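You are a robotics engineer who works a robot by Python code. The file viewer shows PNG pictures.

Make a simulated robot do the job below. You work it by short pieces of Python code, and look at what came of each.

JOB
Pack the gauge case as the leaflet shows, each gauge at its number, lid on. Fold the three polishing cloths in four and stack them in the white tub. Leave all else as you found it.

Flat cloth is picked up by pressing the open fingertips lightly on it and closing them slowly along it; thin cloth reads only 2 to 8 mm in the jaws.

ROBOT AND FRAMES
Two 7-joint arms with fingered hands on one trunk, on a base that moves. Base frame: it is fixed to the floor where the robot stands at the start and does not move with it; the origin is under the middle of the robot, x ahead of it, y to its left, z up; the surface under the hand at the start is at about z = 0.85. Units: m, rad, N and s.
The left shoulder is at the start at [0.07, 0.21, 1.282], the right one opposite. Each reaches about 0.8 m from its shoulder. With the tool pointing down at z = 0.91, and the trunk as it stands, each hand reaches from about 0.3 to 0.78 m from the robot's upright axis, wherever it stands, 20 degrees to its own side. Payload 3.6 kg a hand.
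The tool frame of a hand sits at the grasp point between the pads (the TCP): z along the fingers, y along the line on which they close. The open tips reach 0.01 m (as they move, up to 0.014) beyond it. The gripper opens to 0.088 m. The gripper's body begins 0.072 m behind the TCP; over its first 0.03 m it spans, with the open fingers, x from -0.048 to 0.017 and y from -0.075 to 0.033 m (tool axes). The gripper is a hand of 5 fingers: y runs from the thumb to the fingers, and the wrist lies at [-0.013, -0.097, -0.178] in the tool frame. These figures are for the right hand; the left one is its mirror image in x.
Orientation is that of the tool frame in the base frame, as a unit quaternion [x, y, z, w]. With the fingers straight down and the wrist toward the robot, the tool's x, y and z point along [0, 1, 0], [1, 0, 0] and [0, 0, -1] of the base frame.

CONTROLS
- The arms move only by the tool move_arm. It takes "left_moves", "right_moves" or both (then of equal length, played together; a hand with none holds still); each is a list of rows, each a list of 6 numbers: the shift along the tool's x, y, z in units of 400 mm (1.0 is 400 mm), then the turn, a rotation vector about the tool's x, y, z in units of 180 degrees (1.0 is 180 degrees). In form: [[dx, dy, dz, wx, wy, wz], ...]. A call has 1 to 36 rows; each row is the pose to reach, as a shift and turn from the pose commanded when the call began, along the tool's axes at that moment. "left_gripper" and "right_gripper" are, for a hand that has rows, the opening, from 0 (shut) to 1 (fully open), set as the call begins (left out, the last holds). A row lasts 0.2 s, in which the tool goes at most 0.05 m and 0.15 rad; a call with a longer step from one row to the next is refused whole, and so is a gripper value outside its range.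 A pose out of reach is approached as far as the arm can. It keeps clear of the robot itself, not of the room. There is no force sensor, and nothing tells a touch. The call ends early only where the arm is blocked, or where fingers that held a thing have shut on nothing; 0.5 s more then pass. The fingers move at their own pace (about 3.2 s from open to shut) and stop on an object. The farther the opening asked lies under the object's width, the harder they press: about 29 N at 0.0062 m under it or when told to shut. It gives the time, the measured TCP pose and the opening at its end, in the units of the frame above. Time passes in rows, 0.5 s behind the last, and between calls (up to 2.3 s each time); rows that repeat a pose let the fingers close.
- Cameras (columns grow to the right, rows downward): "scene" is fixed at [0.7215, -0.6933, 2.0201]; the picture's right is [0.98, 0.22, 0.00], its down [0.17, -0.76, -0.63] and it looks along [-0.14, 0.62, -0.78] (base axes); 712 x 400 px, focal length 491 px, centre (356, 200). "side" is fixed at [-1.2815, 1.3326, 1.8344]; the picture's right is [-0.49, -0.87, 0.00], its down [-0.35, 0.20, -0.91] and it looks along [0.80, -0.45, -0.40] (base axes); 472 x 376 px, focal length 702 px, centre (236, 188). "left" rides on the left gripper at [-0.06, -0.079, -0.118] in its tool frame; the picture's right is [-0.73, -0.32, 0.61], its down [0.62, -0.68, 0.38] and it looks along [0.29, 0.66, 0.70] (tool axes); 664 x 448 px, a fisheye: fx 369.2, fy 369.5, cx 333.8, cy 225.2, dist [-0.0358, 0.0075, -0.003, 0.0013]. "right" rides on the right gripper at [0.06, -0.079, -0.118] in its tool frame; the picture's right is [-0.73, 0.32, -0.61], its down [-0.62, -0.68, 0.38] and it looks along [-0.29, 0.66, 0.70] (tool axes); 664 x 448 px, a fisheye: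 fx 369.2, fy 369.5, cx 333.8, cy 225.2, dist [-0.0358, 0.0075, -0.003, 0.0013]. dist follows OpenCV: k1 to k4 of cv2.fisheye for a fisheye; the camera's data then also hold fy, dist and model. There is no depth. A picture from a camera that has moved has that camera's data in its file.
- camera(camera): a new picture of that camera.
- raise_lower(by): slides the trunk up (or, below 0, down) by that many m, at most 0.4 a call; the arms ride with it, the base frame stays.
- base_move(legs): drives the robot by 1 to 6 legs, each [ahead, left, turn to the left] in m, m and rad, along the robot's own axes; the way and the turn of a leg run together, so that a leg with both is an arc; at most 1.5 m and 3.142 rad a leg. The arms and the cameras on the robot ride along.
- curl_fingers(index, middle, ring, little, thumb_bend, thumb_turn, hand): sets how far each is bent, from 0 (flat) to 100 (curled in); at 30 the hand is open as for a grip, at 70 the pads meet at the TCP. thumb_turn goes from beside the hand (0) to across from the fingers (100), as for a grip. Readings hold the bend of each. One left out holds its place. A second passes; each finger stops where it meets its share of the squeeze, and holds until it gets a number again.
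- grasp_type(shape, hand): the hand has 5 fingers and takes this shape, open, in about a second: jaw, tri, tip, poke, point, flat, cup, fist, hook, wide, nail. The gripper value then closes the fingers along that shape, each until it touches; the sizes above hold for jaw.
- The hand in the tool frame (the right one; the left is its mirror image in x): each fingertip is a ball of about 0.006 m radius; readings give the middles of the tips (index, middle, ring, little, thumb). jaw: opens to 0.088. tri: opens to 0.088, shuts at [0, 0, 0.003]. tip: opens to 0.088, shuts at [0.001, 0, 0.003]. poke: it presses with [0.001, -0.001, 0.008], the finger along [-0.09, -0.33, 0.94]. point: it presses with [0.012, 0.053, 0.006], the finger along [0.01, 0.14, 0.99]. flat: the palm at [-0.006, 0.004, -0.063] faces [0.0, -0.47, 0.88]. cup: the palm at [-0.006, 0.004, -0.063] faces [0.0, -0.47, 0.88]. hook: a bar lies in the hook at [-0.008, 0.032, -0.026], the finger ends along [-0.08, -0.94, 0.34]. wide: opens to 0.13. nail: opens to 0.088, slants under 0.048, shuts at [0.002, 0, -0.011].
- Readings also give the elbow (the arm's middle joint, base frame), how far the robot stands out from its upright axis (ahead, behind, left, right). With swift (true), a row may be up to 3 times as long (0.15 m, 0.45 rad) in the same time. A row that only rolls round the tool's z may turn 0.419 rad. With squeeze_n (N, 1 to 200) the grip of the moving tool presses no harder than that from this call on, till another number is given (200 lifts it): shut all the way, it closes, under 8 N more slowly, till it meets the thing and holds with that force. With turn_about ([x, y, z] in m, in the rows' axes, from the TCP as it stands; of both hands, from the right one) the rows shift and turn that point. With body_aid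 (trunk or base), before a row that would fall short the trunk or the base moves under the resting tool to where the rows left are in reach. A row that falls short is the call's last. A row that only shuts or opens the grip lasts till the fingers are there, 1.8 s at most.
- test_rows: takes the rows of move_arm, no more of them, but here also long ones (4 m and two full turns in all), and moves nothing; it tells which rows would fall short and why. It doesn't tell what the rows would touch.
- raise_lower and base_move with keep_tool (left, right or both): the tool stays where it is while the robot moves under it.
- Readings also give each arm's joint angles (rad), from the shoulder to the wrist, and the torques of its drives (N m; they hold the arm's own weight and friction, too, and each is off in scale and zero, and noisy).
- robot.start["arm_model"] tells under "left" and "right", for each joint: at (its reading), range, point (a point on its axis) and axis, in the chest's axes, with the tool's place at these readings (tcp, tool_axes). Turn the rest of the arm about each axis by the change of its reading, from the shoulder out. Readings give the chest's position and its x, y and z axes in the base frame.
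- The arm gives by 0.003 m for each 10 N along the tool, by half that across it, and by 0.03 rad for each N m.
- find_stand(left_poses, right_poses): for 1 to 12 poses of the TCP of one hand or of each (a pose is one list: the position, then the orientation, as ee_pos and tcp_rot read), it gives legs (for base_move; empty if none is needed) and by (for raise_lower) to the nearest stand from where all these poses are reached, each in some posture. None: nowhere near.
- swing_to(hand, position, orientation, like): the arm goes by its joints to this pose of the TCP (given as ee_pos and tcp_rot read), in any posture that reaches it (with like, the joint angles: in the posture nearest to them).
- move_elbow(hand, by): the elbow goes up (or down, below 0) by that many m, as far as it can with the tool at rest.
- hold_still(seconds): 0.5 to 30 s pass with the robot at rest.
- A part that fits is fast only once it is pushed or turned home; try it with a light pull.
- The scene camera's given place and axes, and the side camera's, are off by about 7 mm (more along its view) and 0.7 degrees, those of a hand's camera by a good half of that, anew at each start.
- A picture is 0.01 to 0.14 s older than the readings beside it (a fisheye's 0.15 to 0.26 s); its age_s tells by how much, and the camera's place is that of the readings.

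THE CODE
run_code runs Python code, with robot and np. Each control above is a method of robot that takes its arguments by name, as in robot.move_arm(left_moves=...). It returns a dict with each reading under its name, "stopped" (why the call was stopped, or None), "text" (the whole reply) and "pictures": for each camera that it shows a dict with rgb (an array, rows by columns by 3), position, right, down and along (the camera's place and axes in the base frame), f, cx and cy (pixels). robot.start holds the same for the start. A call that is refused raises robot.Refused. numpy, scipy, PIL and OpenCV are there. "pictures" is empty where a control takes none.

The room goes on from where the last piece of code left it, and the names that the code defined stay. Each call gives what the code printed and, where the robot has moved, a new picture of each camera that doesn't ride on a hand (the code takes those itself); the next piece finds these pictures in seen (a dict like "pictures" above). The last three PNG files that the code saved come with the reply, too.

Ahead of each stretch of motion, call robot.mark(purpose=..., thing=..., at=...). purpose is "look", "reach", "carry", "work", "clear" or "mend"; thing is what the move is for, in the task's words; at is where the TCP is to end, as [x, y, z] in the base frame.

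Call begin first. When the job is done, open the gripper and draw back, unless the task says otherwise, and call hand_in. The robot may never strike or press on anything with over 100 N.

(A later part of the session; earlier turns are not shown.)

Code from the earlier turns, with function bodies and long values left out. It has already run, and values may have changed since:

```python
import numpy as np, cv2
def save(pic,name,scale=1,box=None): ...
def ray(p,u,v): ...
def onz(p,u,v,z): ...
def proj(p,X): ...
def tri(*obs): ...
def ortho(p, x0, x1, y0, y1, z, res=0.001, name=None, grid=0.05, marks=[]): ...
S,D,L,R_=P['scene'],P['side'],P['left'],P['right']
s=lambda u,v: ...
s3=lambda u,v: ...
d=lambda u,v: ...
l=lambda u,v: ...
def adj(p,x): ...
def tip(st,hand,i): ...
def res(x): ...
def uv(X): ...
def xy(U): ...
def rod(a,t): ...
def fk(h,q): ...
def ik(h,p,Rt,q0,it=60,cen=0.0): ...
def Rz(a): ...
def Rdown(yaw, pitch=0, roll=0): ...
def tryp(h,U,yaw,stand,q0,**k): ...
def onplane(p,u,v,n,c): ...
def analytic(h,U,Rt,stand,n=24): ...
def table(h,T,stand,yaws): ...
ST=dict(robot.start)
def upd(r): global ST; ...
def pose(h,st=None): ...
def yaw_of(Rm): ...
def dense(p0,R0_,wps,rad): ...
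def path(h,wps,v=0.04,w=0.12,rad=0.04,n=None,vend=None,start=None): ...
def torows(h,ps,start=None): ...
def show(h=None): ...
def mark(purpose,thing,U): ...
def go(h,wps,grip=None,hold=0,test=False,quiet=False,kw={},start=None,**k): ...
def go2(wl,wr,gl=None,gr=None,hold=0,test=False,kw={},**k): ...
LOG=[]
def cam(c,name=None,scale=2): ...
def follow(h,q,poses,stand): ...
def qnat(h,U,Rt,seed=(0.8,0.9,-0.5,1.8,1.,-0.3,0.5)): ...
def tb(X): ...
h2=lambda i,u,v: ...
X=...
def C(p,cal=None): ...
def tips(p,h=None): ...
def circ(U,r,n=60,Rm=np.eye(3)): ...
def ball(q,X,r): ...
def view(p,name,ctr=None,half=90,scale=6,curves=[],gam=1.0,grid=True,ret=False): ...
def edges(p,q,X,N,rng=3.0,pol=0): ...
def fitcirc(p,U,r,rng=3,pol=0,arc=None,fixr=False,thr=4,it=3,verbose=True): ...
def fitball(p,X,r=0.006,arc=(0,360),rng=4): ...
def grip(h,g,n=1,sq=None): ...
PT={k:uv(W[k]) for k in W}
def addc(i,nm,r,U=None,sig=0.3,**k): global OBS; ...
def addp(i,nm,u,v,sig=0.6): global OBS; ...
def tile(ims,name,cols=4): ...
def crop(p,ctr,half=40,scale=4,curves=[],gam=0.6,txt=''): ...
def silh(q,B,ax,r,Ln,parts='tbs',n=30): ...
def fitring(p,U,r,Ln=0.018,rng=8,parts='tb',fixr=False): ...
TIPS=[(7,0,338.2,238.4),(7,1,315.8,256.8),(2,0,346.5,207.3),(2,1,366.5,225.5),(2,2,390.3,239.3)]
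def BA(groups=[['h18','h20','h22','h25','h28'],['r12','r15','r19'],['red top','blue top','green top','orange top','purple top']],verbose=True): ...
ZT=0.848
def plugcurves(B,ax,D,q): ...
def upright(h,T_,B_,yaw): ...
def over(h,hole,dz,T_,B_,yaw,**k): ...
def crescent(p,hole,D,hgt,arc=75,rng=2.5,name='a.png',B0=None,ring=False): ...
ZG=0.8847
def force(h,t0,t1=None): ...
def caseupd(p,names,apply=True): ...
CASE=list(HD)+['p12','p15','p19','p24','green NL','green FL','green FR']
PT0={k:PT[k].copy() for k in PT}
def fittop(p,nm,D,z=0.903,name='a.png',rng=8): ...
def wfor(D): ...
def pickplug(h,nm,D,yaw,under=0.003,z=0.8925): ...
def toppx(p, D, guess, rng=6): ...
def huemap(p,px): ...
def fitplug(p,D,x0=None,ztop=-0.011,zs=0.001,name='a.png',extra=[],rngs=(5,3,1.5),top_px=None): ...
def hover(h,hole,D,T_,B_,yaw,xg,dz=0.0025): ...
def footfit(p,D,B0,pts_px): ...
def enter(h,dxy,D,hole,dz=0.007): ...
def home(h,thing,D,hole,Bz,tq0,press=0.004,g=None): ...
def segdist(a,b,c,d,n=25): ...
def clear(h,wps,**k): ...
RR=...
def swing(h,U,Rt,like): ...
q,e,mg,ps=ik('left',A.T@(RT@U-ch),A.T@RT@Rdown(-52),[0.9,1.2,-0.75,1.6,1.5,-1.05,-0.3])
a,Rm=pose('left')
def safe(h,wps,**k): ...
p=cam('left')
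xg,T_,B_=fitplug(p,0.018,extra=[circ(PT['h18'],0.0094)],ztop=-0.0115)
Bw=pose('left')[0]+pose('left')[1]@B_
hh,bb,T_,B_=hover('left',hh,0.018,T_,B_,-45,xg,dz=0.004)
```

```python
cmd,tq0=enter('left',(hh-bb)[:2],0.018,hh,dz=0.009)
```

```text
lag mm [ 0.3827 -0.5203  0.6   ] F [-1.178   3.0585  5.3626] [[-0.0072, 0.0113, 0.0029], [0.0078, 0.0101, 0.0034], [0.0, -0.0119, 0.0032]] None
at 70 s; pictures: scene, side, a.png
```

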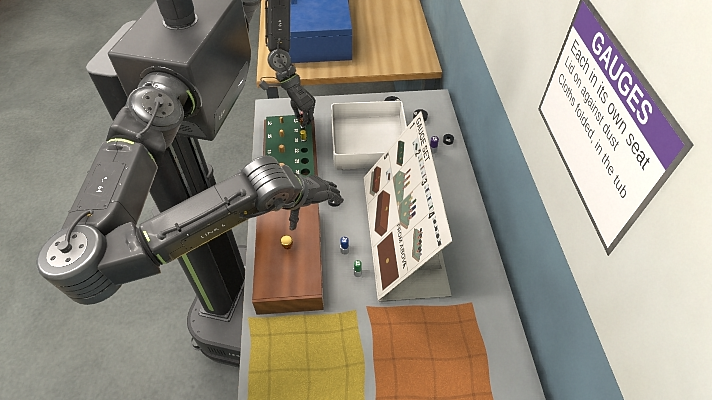

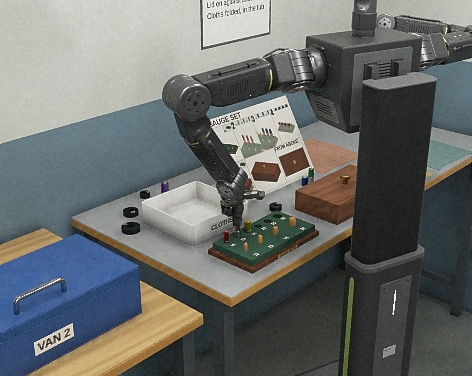

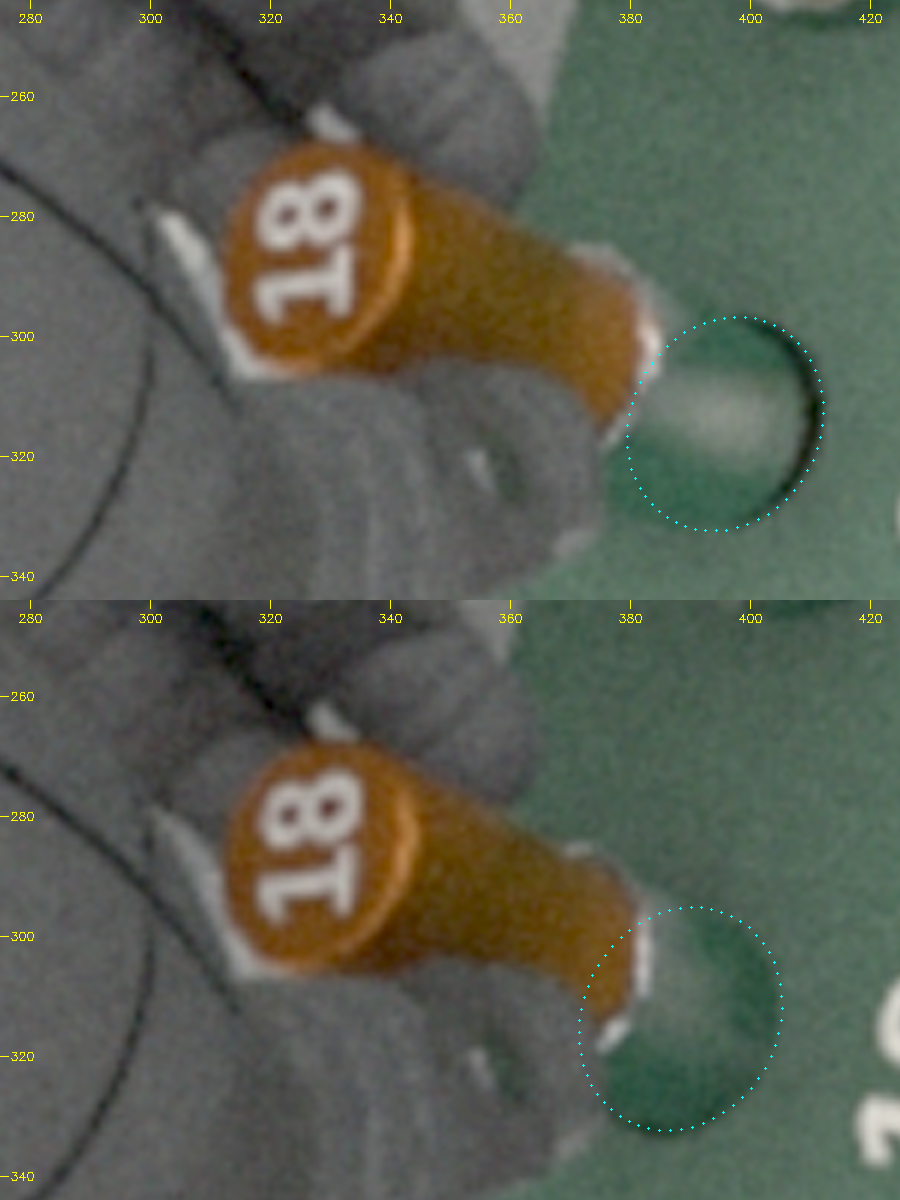

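```python
home('left','orange gauge 18',0.018,hh,0.0438,tq0,press=0.003)
a,Rm=pose('left')
go('left',[(a+[0,0,0.06],Rm),((0.70,0.30,0.99),-30),((0.817,0.237,0.95),-25),((0.819,0.236,0.8925),-25)],test=True)
go('right',[((0.535,-0.205,0.95),70),((0.5383,-0.2036,0.8925),70),((0.53,-0.2,0.99),70),(PT['h22']+[0,0,0.1],40),(PT['h22']+[0,0,0.02],40)],test=True,v=0.05)
```

```text
lag mm [-0.279  -0.2284  1.2   ] F [-2.2614  5.1132  8.1794]
t 73.6 grip 0.0285 tips [[-0.0069, 0.0191, 0.0027], [0.0084, 0.0189, 0.003], [-0.0003, -0.0213, 0.0026]] stopped None [0.4003 0.3262 0.9055]
15 every row is in reach
left fingertips at the last pose, as now bent (base frame): [[0.732, 0.458, 0.89], [0.734, 0.473, 0.89], [0.711, 0.488, 0.94], [0.711, 0.499, 0.945], [0.693, 0.47, 0.891]]
20 every row is in reach
right fingertips at the last pose, as now bent (base frame): [[0.338, 0.385, 0.903], [0.35, 0.379, 0.902], [0.362, 0.371, 0.905], [0.372, 0.362, 0.921], [0.288, 0.3, 0.904]]
at 74 s; pictures: scene, side, a.png
```

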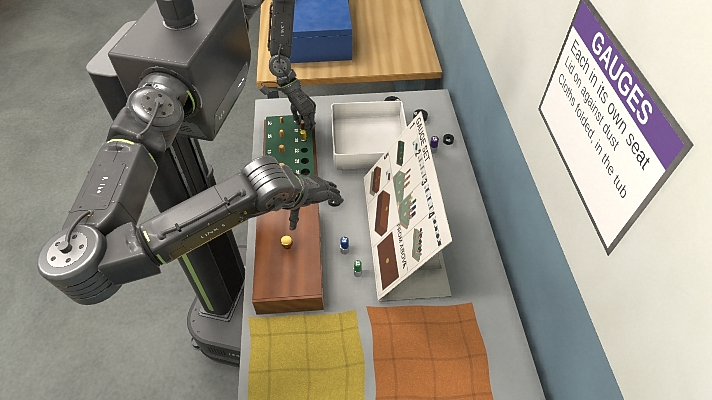

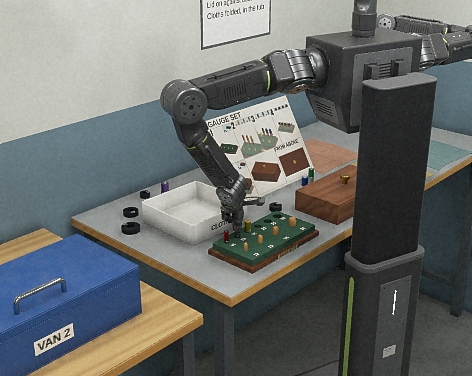

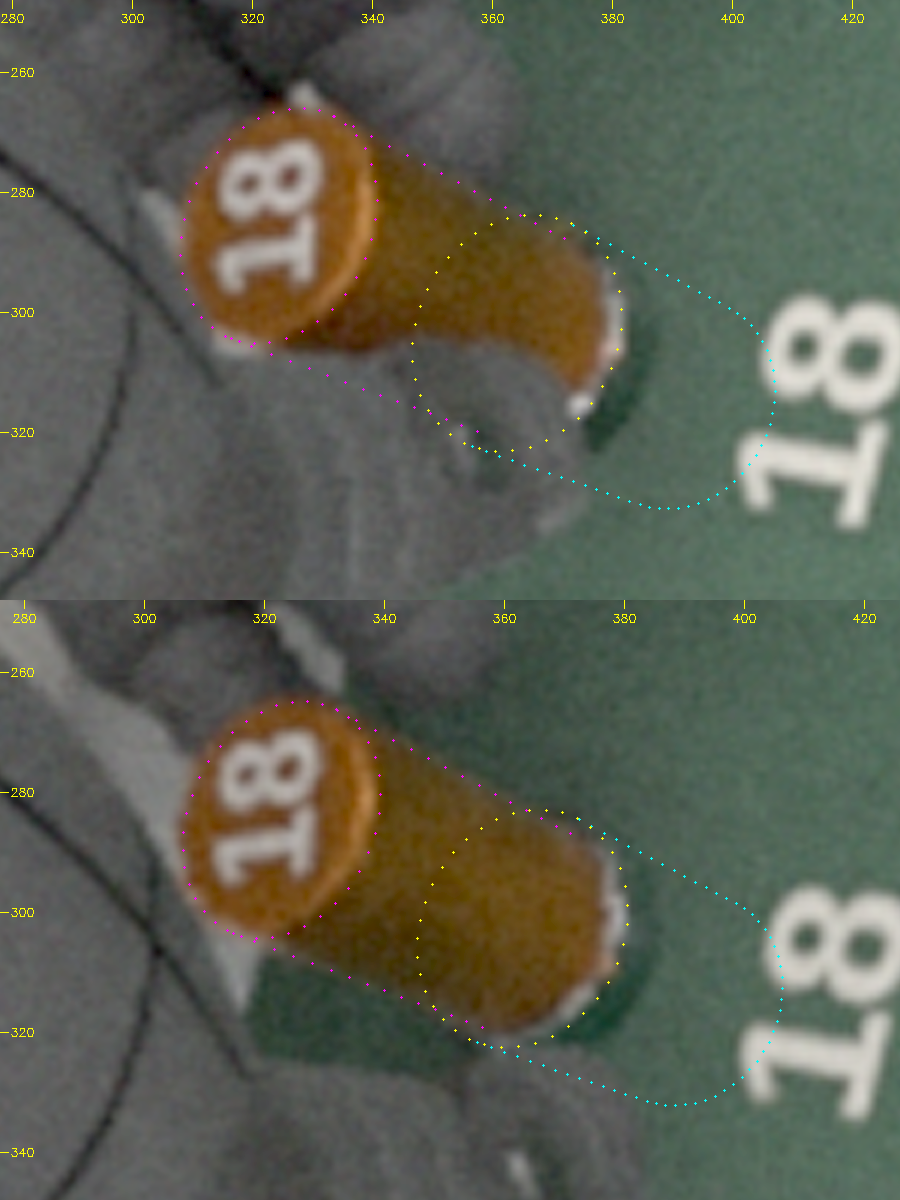

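```python
mark('reach','green gauge 22',(0.5383,-0.2036,0.893))
upd(robot.grasp_type(shape='tri',hand='right'))
a,Rm=pose('left')
wl=[(a+[0,0,0.06],Rm),((0.70,0.30,0.99),-30),((0.817,0.237,0.945),-30)]
wr=[((0.53,-0.21,1.0),70),((0.537,-0.205,0.94),70)]
go2(wl,wr,gr=0.42)
p=cam('right','r.png');fittop(p,'green top',0.022,name='b.png',rng=8)
q=C(p);tp=tips(p);print(ST['right_fingertips'])
view(p,'a.png',(320,280),(70,60),7,[ball(q,tp[i],0.006) for i in(0,1,4)],gam=0.7)
```

```text
left uvz [0.8174 0.2383 0.9449] yaw -29.8 z-axis [ 0.0045 -0.0004 -1.    ] grip 0.0285 q [0.977, 0.929, -1.492, 1.194, 1.25, -0.424, 0.175] elbow [0.51  0.417 1.268]
right uvz [ 0.5376 -0.2049  0.9397] yaw 70.2 z-axis [-0.0025  0.0051 -1.    ] grip 0.0372 q [0.71, 0.789, -1.18, 1.541, 1.583, -0.911, -1.087] elbow [ 0.251 -0.389  1.211]
t 78.3 base [0.1213, 0.1096, -0.002] chest [0.1265, 0.111, 1.382] stopped None
green top [ 0.5408 -0.2029] moved [2.5348 0.7553] 60 med 0.21 mean 0.01
[[0.0085, 0.0244, 0.0029], [-0.0065, 0.0245, 0.0027], [-0.0205, -0.0064, -0.046], [-0.0302, -0.0075, -0.0514], [0.0004, -0.0256, 0.0023]]
at 78 s; pictures: scene, side, r.png, b.png, a.png
```

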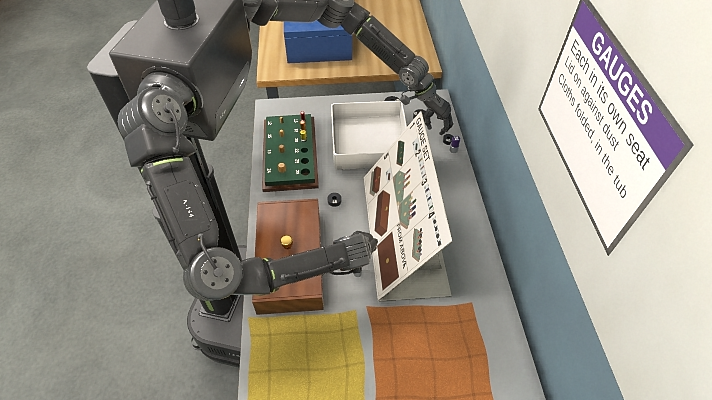

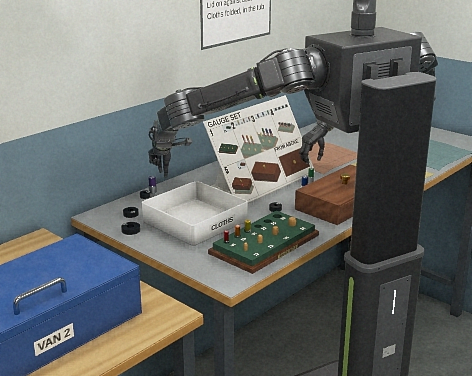

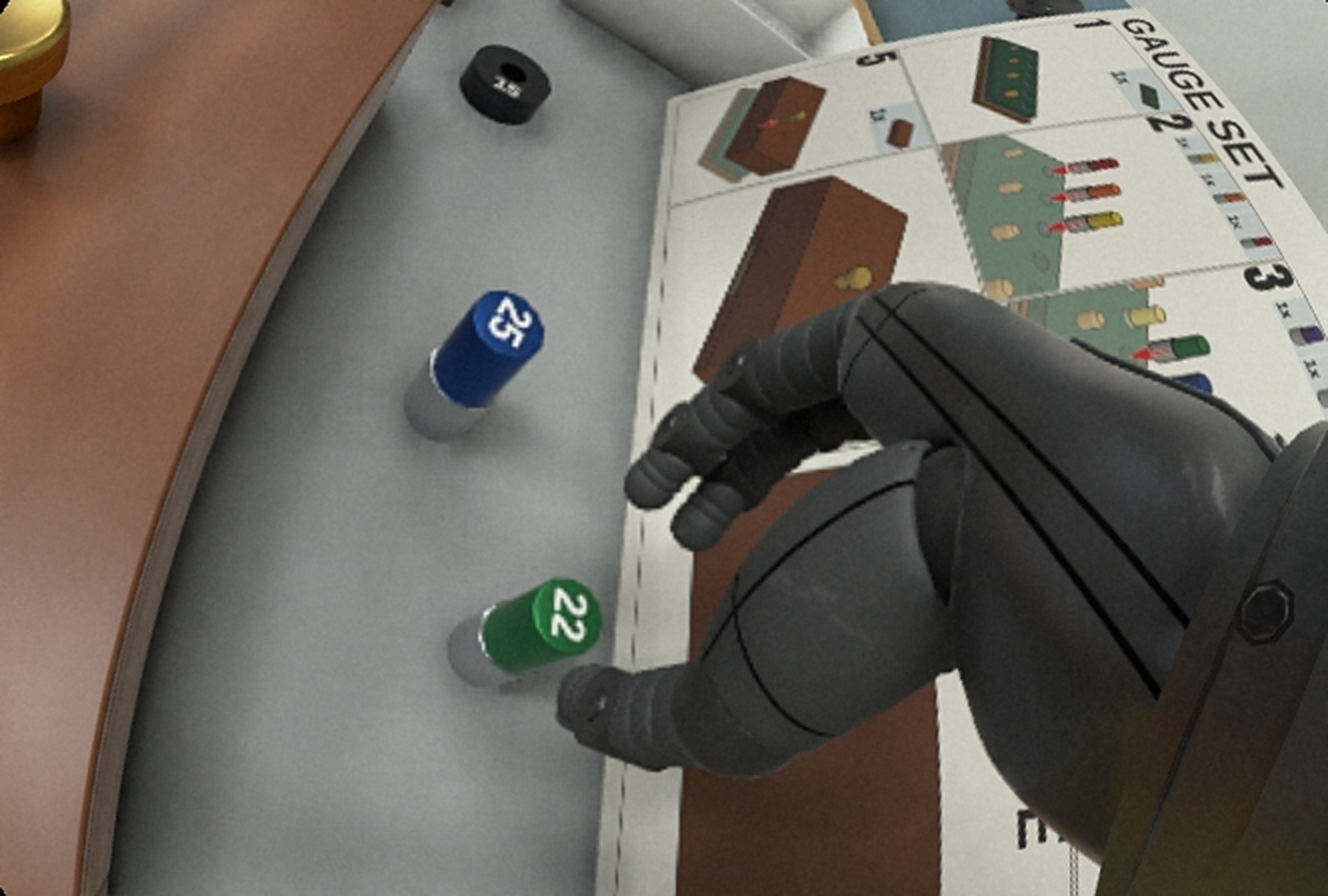

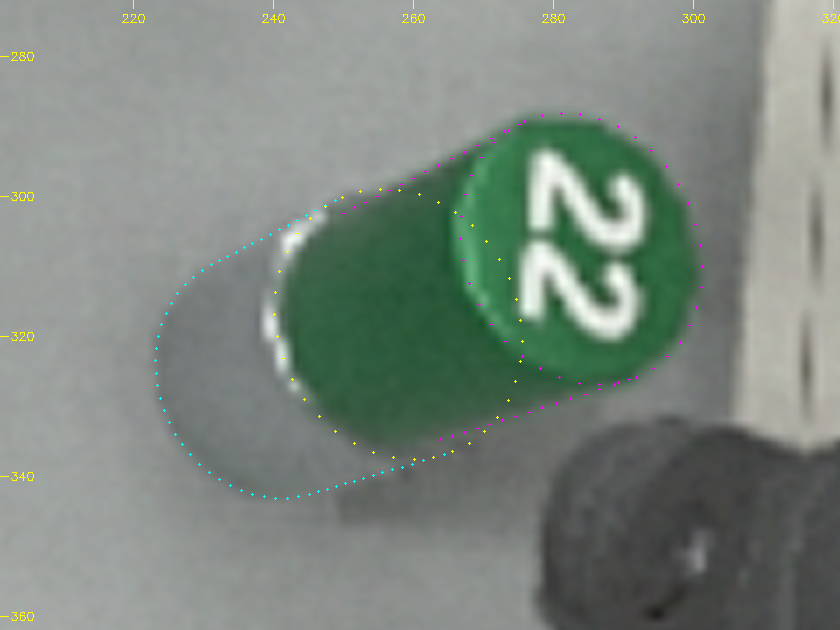

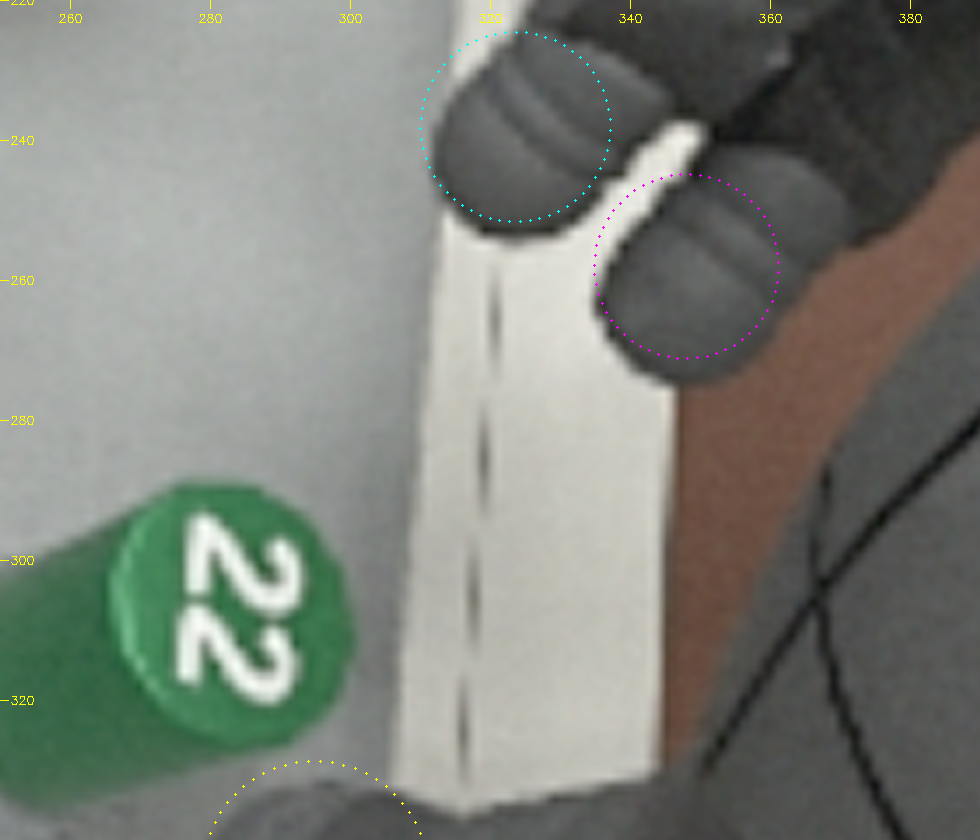

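```python
pl=cam('left','l.png');pc=cam('scene');ps=cam('side')
i1=crop(pc,(440,140),(50,40),7,[],0.9);i2=crop(ps,(150,195),(50,40),7,[],0.9)
i3=crop(dict(S,cam='scene'),(440,140),(50,40),7,[],0.9);i4=crop(dict(D,cam='side'),(150,195),(50,40),7,[],0.9)
tile([i1,i2,i3,i4],'a.png',2)
```

```text
at 78 s; pictures: l.png, a.png
```

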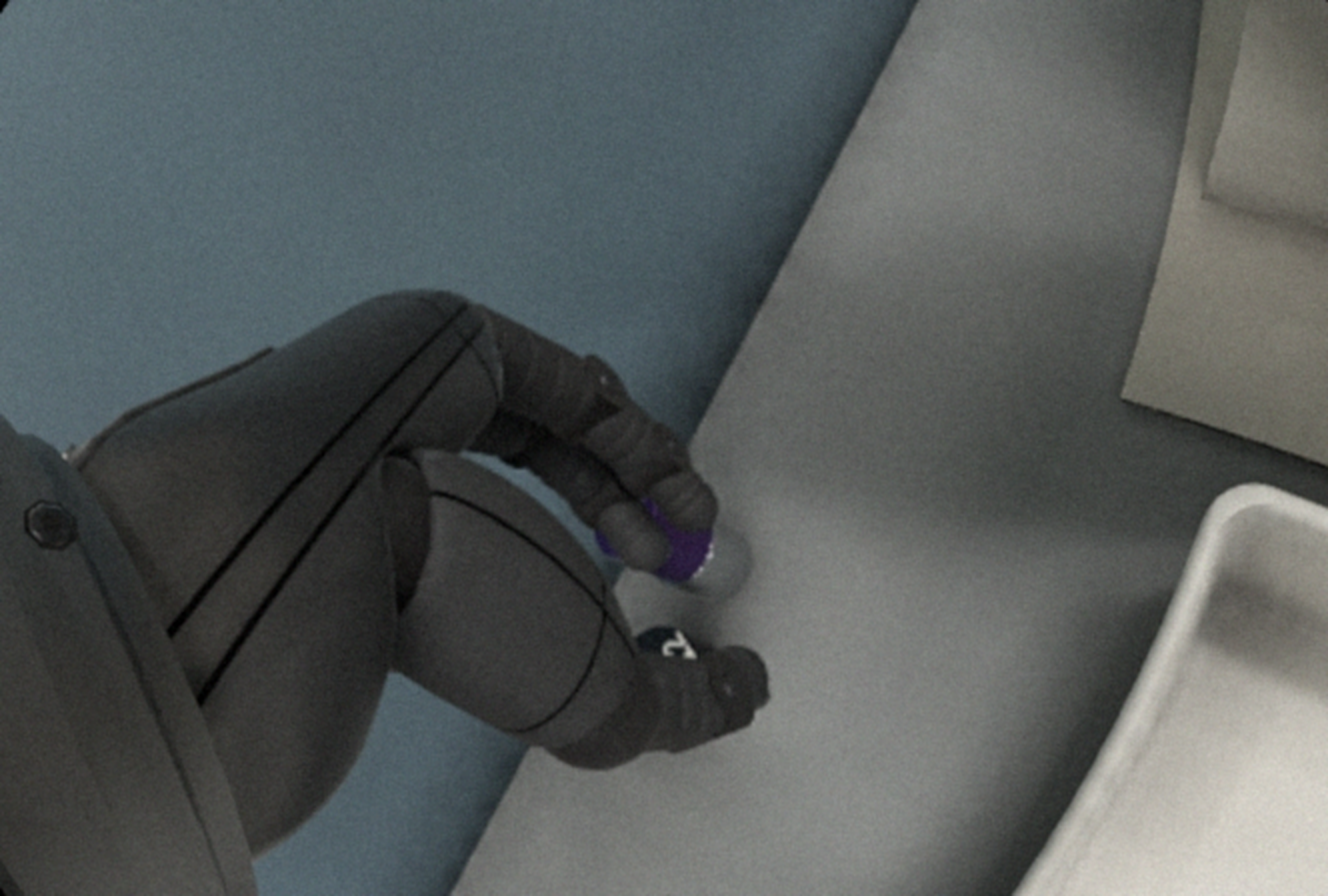

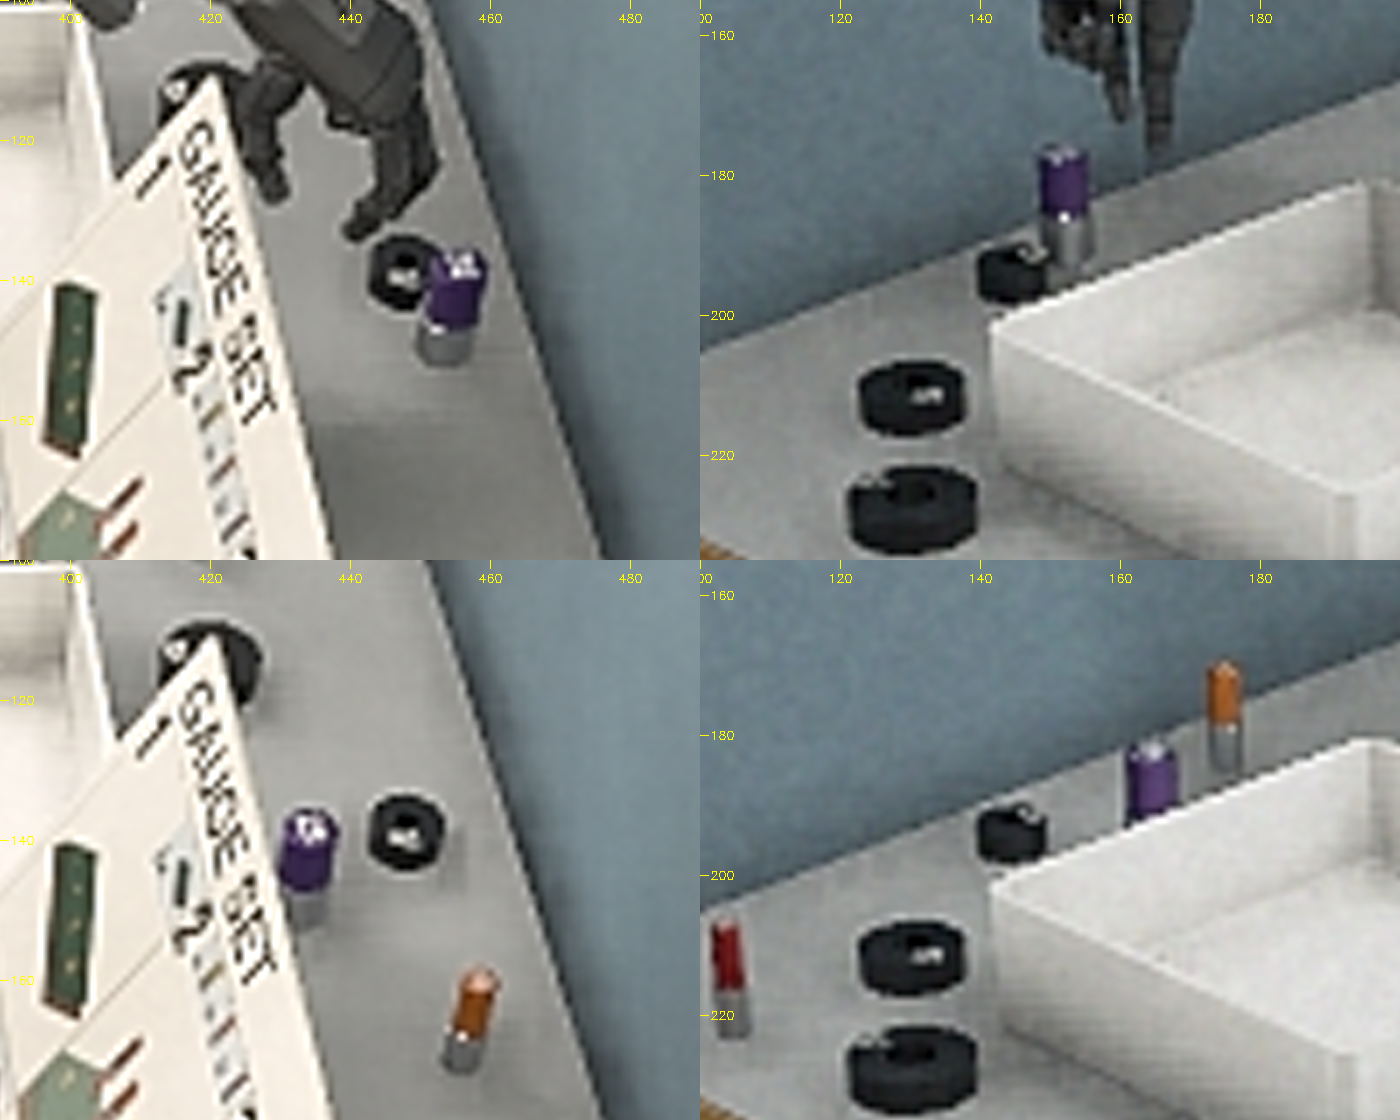

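```python
pr=[x for x in LOG if x['cam']=='right'][-1];i=pr['id']
keep={k:PT[k].copy() for k in CASE}
addp(i,'green top',*proj(C(pr),PT['green top']),0.4)
fittop(pr,'blue top',0.025,name='b.png');addp(i,'blue top',*proj(C(pr),PT['blue top']),0.4)
U,rr=fitring(pr,PT['r15'],RR['r15']);addp(i,'r15',*proj(C(pr),U),0.4)
TIPS+=[(i,0,323.7,241.5),(i,1,347.8,262.2)]
for k in CASE: PT[k]=PT0[k].copy()
BA();PT.update(keep);print()
fittop(pr,'green top',0.022,name='b.png',rng=4)
q=C(pr);tp=tips(pr);print(proj(q,tp[:2]))
X,e=tri((C(pc),455.7,137.7),(C(ps),152,177));print('purple',X,e,onz(C(pl),360,283,ZT))
```

```text
blue top [ 0.5099 -0.1266] moved [2.1858 0.977 ] 59 med 0.17 mean 0.14
Traceback (most recent call last):
  File "code53", line 6, in <module>
    U,rr=fitring(pr,PT['r15'],RR['r15']);addp(i,'r15',*proj(C(pr),U),0.4)
                              ~~^^^^^^^
IndexError: only integers, slices (`:`), ellipsis (`...`), numpy.newaxis (`None`) and integer or boolean arrays are valid indices
at 78 s; pictures: b.png
```

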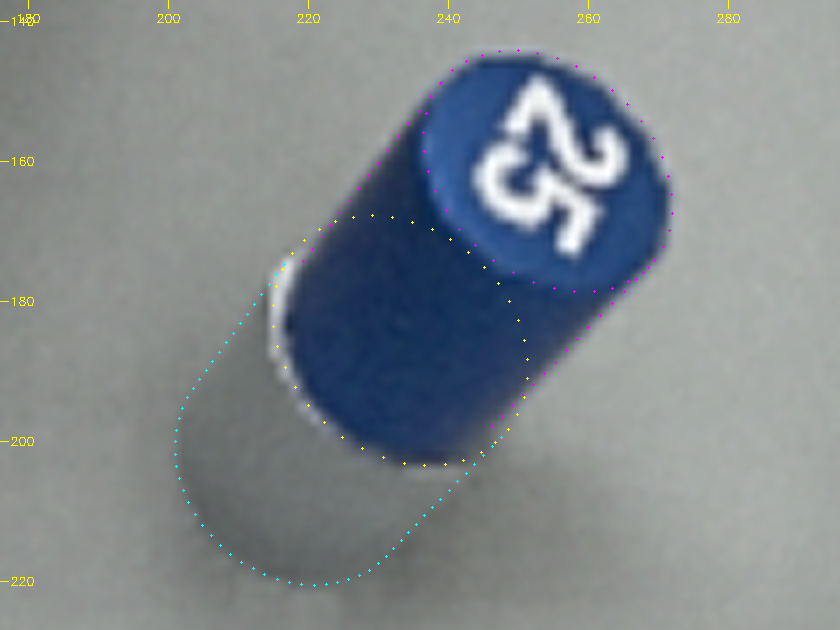

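```python
RRING={'r12':.017,'r15':.0203,'r19':.0245,'r24':.028}
U,rr=fitring(pr,PT['r15'],RRING['r15']);addp(i,'r15',*proj(C(pr),U),0.4)
TIPS+=[(i,0,323.7,241.5),(i,1,347.8,262.2)]
for k in CASE: PT[k]=PT0[k].copy()
BA();PT.update(keep);print()
fittop(pr,'green top',0.022,name='b.png',rng=4)
q=C(pr);tp=tips(pr);print(proj(q,tp[:2]))
X,e=tri((C(pc),455.7,137.7),(C(ps),152,177));print('purple',X,e,onz(C(pl),360,283,ZT))
```

```text
ring [0.4893 0.0503] dia 0.0401 60 med 0.30
cost 20.41312288148444 240 {'left': array([ 0.0018,  0.0029,  0.0018,  0.0038, -0.0028, -0.0044]), 'right': array([-0.002 ,  0.0024,  0.0029, -0.0002, -0.0036, -0.0022])} stand [-0.0009 -0.0004 -0.0009]
blue top [ 0.5086 -0.1271  0.9038]
green top [ 0.5396 -0.2029  0.9039]
h18 [0.4004 0.3243 0.8848]
h20 [0.4012 0.2782 0.8849]
h22 [0.402  0.2322 0.8849]
h25 [0.4028 0.1863 0.8849]
h28 [0.4036 0.1403 0.8849]
knob [ 0.3574 -0.1474  0.9496]
orange top [0.8749 0.1381 0.9038]
purple top [0.8189 0.2359 0.9039]
r12 [0.8765 0.2779 0.8663]
r15 [0.4883 0.0501 0.8664]
r19 [0.8016 0.3988 0.8664]
red top [0.8105 0.4937 0.9039]
tub FR [0.7301 0.173  0.9146]
0 [ 0.0001  0.0001 -0.0001  0.0006 -0.0001  0.    ];1 [ 0.0001 -0.      0.     -0.     -0.0002  0.    ];2 [-0.0003 -0.0002 -0.     -0.0002  0.0002 -0.0002];3 [ 0.0001 -0.0001  0.     -0.0002 -0.0002 -0.0001];4 [-0.      0.0002 -0.      0.0007  0.      0.0001];5 [-0.0001 -0.0001 -0.0001 -0.0003  0.0011 -0.    ];6 [ 0.0003  0.0008  0.0001 -0.0004 -0.0009 -0.0004];7 [ 0.0002 -0.     -0.0001  0.0002 -0.0002 -0.0001];8 [ 0.0002  0.0002  0.0003 -0.0005 -0.0002  0.0006];10 [-0.0003 -0.0001 -0.     -0.0004  0.0004 -0.0003];11 [ 0.0001 -0.0002  0.0001 -0.0007 -0.0001  0.0002];12 [-0.     -0.0001  0.      0.0006  0.0004  0.0011];41 [-0.0006 -0.0001 -0.0002 -0.0002  0.0002  0.0004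];
green top [ 0.5408 -0.2023] moved [1.2258 0.5659] 60 med 0.25 mean 0.02
[[323.782  239.3499]
 [348.1648 259.2799]]
purple [0.8873 0.2329 0.9062] [0.0005, 0.0005] [0.888  0.2347 0.848 ]
at 78 s; pictures: b.png
```

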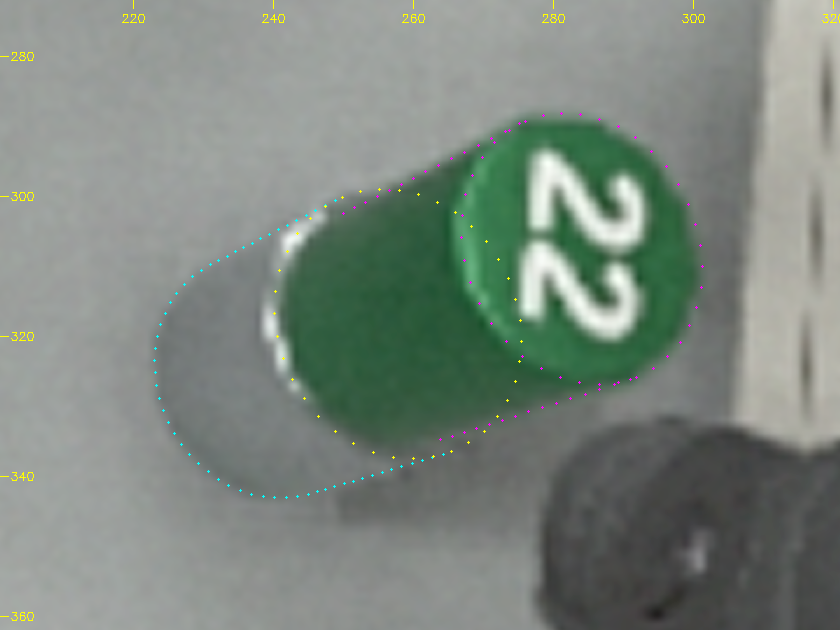

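```python
PT['purple top']=np.array([0.888,0.234,0.903])
PT['green top'][:2]+=[-0.0004,0]
zg=pickplug('right','green top',0.022,70,under=0.004)
```

```text
right uvz [ 0.5409 -0.2032  0.8934] yaw 69.8 z-axis [ 0.005  -0.0038 -1.    ] grip 0.0372 q [0.658, 0.705, -1.183, 1.389, 1.58, -0.859, -1.194] elbow [ 0.257 -0.37   1.19 ]
t 79.6 base [0.1213, 0.1096, -0.002] chest [0.1264, 0.1111, 1.382] stopped None
t 81.4 grip 0.0147 tips [[0.0077, 0.0132, 0.0028], [-0.0065, 0.011, 0.0026], [0.0005, -0.0131, 0.002]] stopped None [ 0.5407 -0.2033  0.8935]
at 81 s; pictures: scene, side, a.png
```

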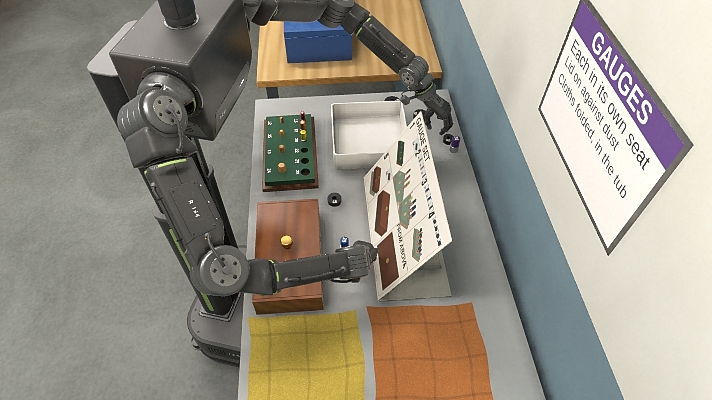

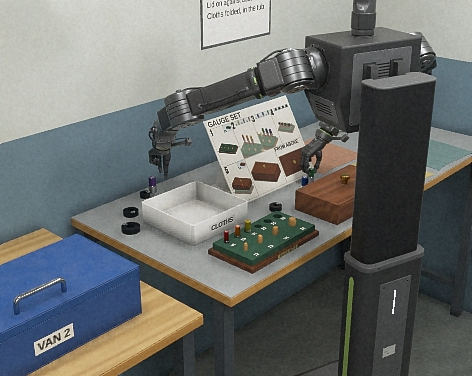

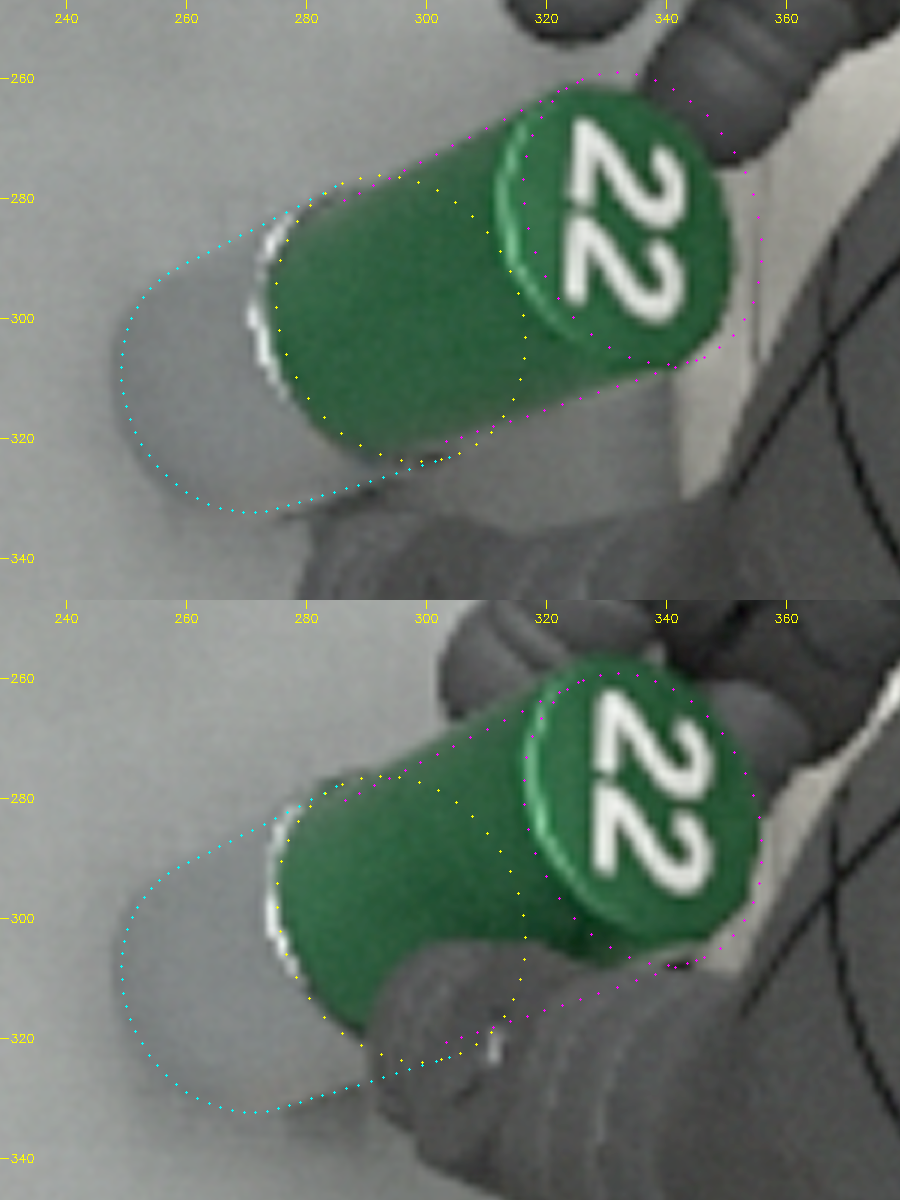

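```python
mark('carry','green gauge 22',PT['h22']+[0,0,0.025])
a,Rm=pose('right')
safe('right',[(a+[-0.005,0,0.095],70),(PT['h22']+[0.01,-0.03,0.10],40),(PT['h22']+[0,0,0.058],35)])
print(ST['right_fingertips'])
p=cam('right','r.png');caseupd(p,['h25','h28'],apply=False)
xg,T_,B_=fitplug(p,0.022,extra=[circ(PT['h22'],0.0114)],ztop=-0.0095)
Bw=pose('right')[0]+pose('right')[1]@B_
hh,bb=crescent(p,PT['h22'],0.022,Bw[2]-ZG,name='b.png',B0=Bw[:2],rng=5)
```

```text
right uvz [0.4012 0.2345 0.9427] yaw 35.1 z-axis [-0.0028 -0.0004 -1.    ] grip 0.0141 q [0.522, -0.143, -1.784, 1.663, 0.003, -1.3, 1.012] elbow [ 0.313 -0.125  1.118]
t 86.2 base [0.1213, 0.1096, -0.002] chest [0.1255, 0.1131, 1.3811] stopped None
[[0.0077, 0.0132, 0.0028], [-0.0072, 0.0105, 0.0035], [-0.0208, -0.0048, -0.0507], [-0.0312, -0.006, -0.0566], [0.0005, -0.0131, 0.002]]
   h25 [ 1.8524 -2.2711] 26.1
   h28 [ 1.7588 -3.1737] 29.5
case shift [ 1.8056 -2.7224] turn deg 0.00
tips centre [0.0023 0.0005]
in hand top [ 0.0014  0.0005 -0.0098] bot [ 0.0011 -0.0001  0.0452] tilt 0.7 tipdist [0.0143 0.0132 0.0135] | world bot [0.4003 0.2354 0.8976] lean [0.5372 0.5864]
   [0.4034 0.2331] 50 med 0.17
   [0.4004 0.2353] 39 med 0.22
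foot - seat (mm) [-3.0376  2.1283] per mm of extra height [-0.5512  0.0115]
at 86 s; pictures: scene, side, r.png, a.png, b.png
```

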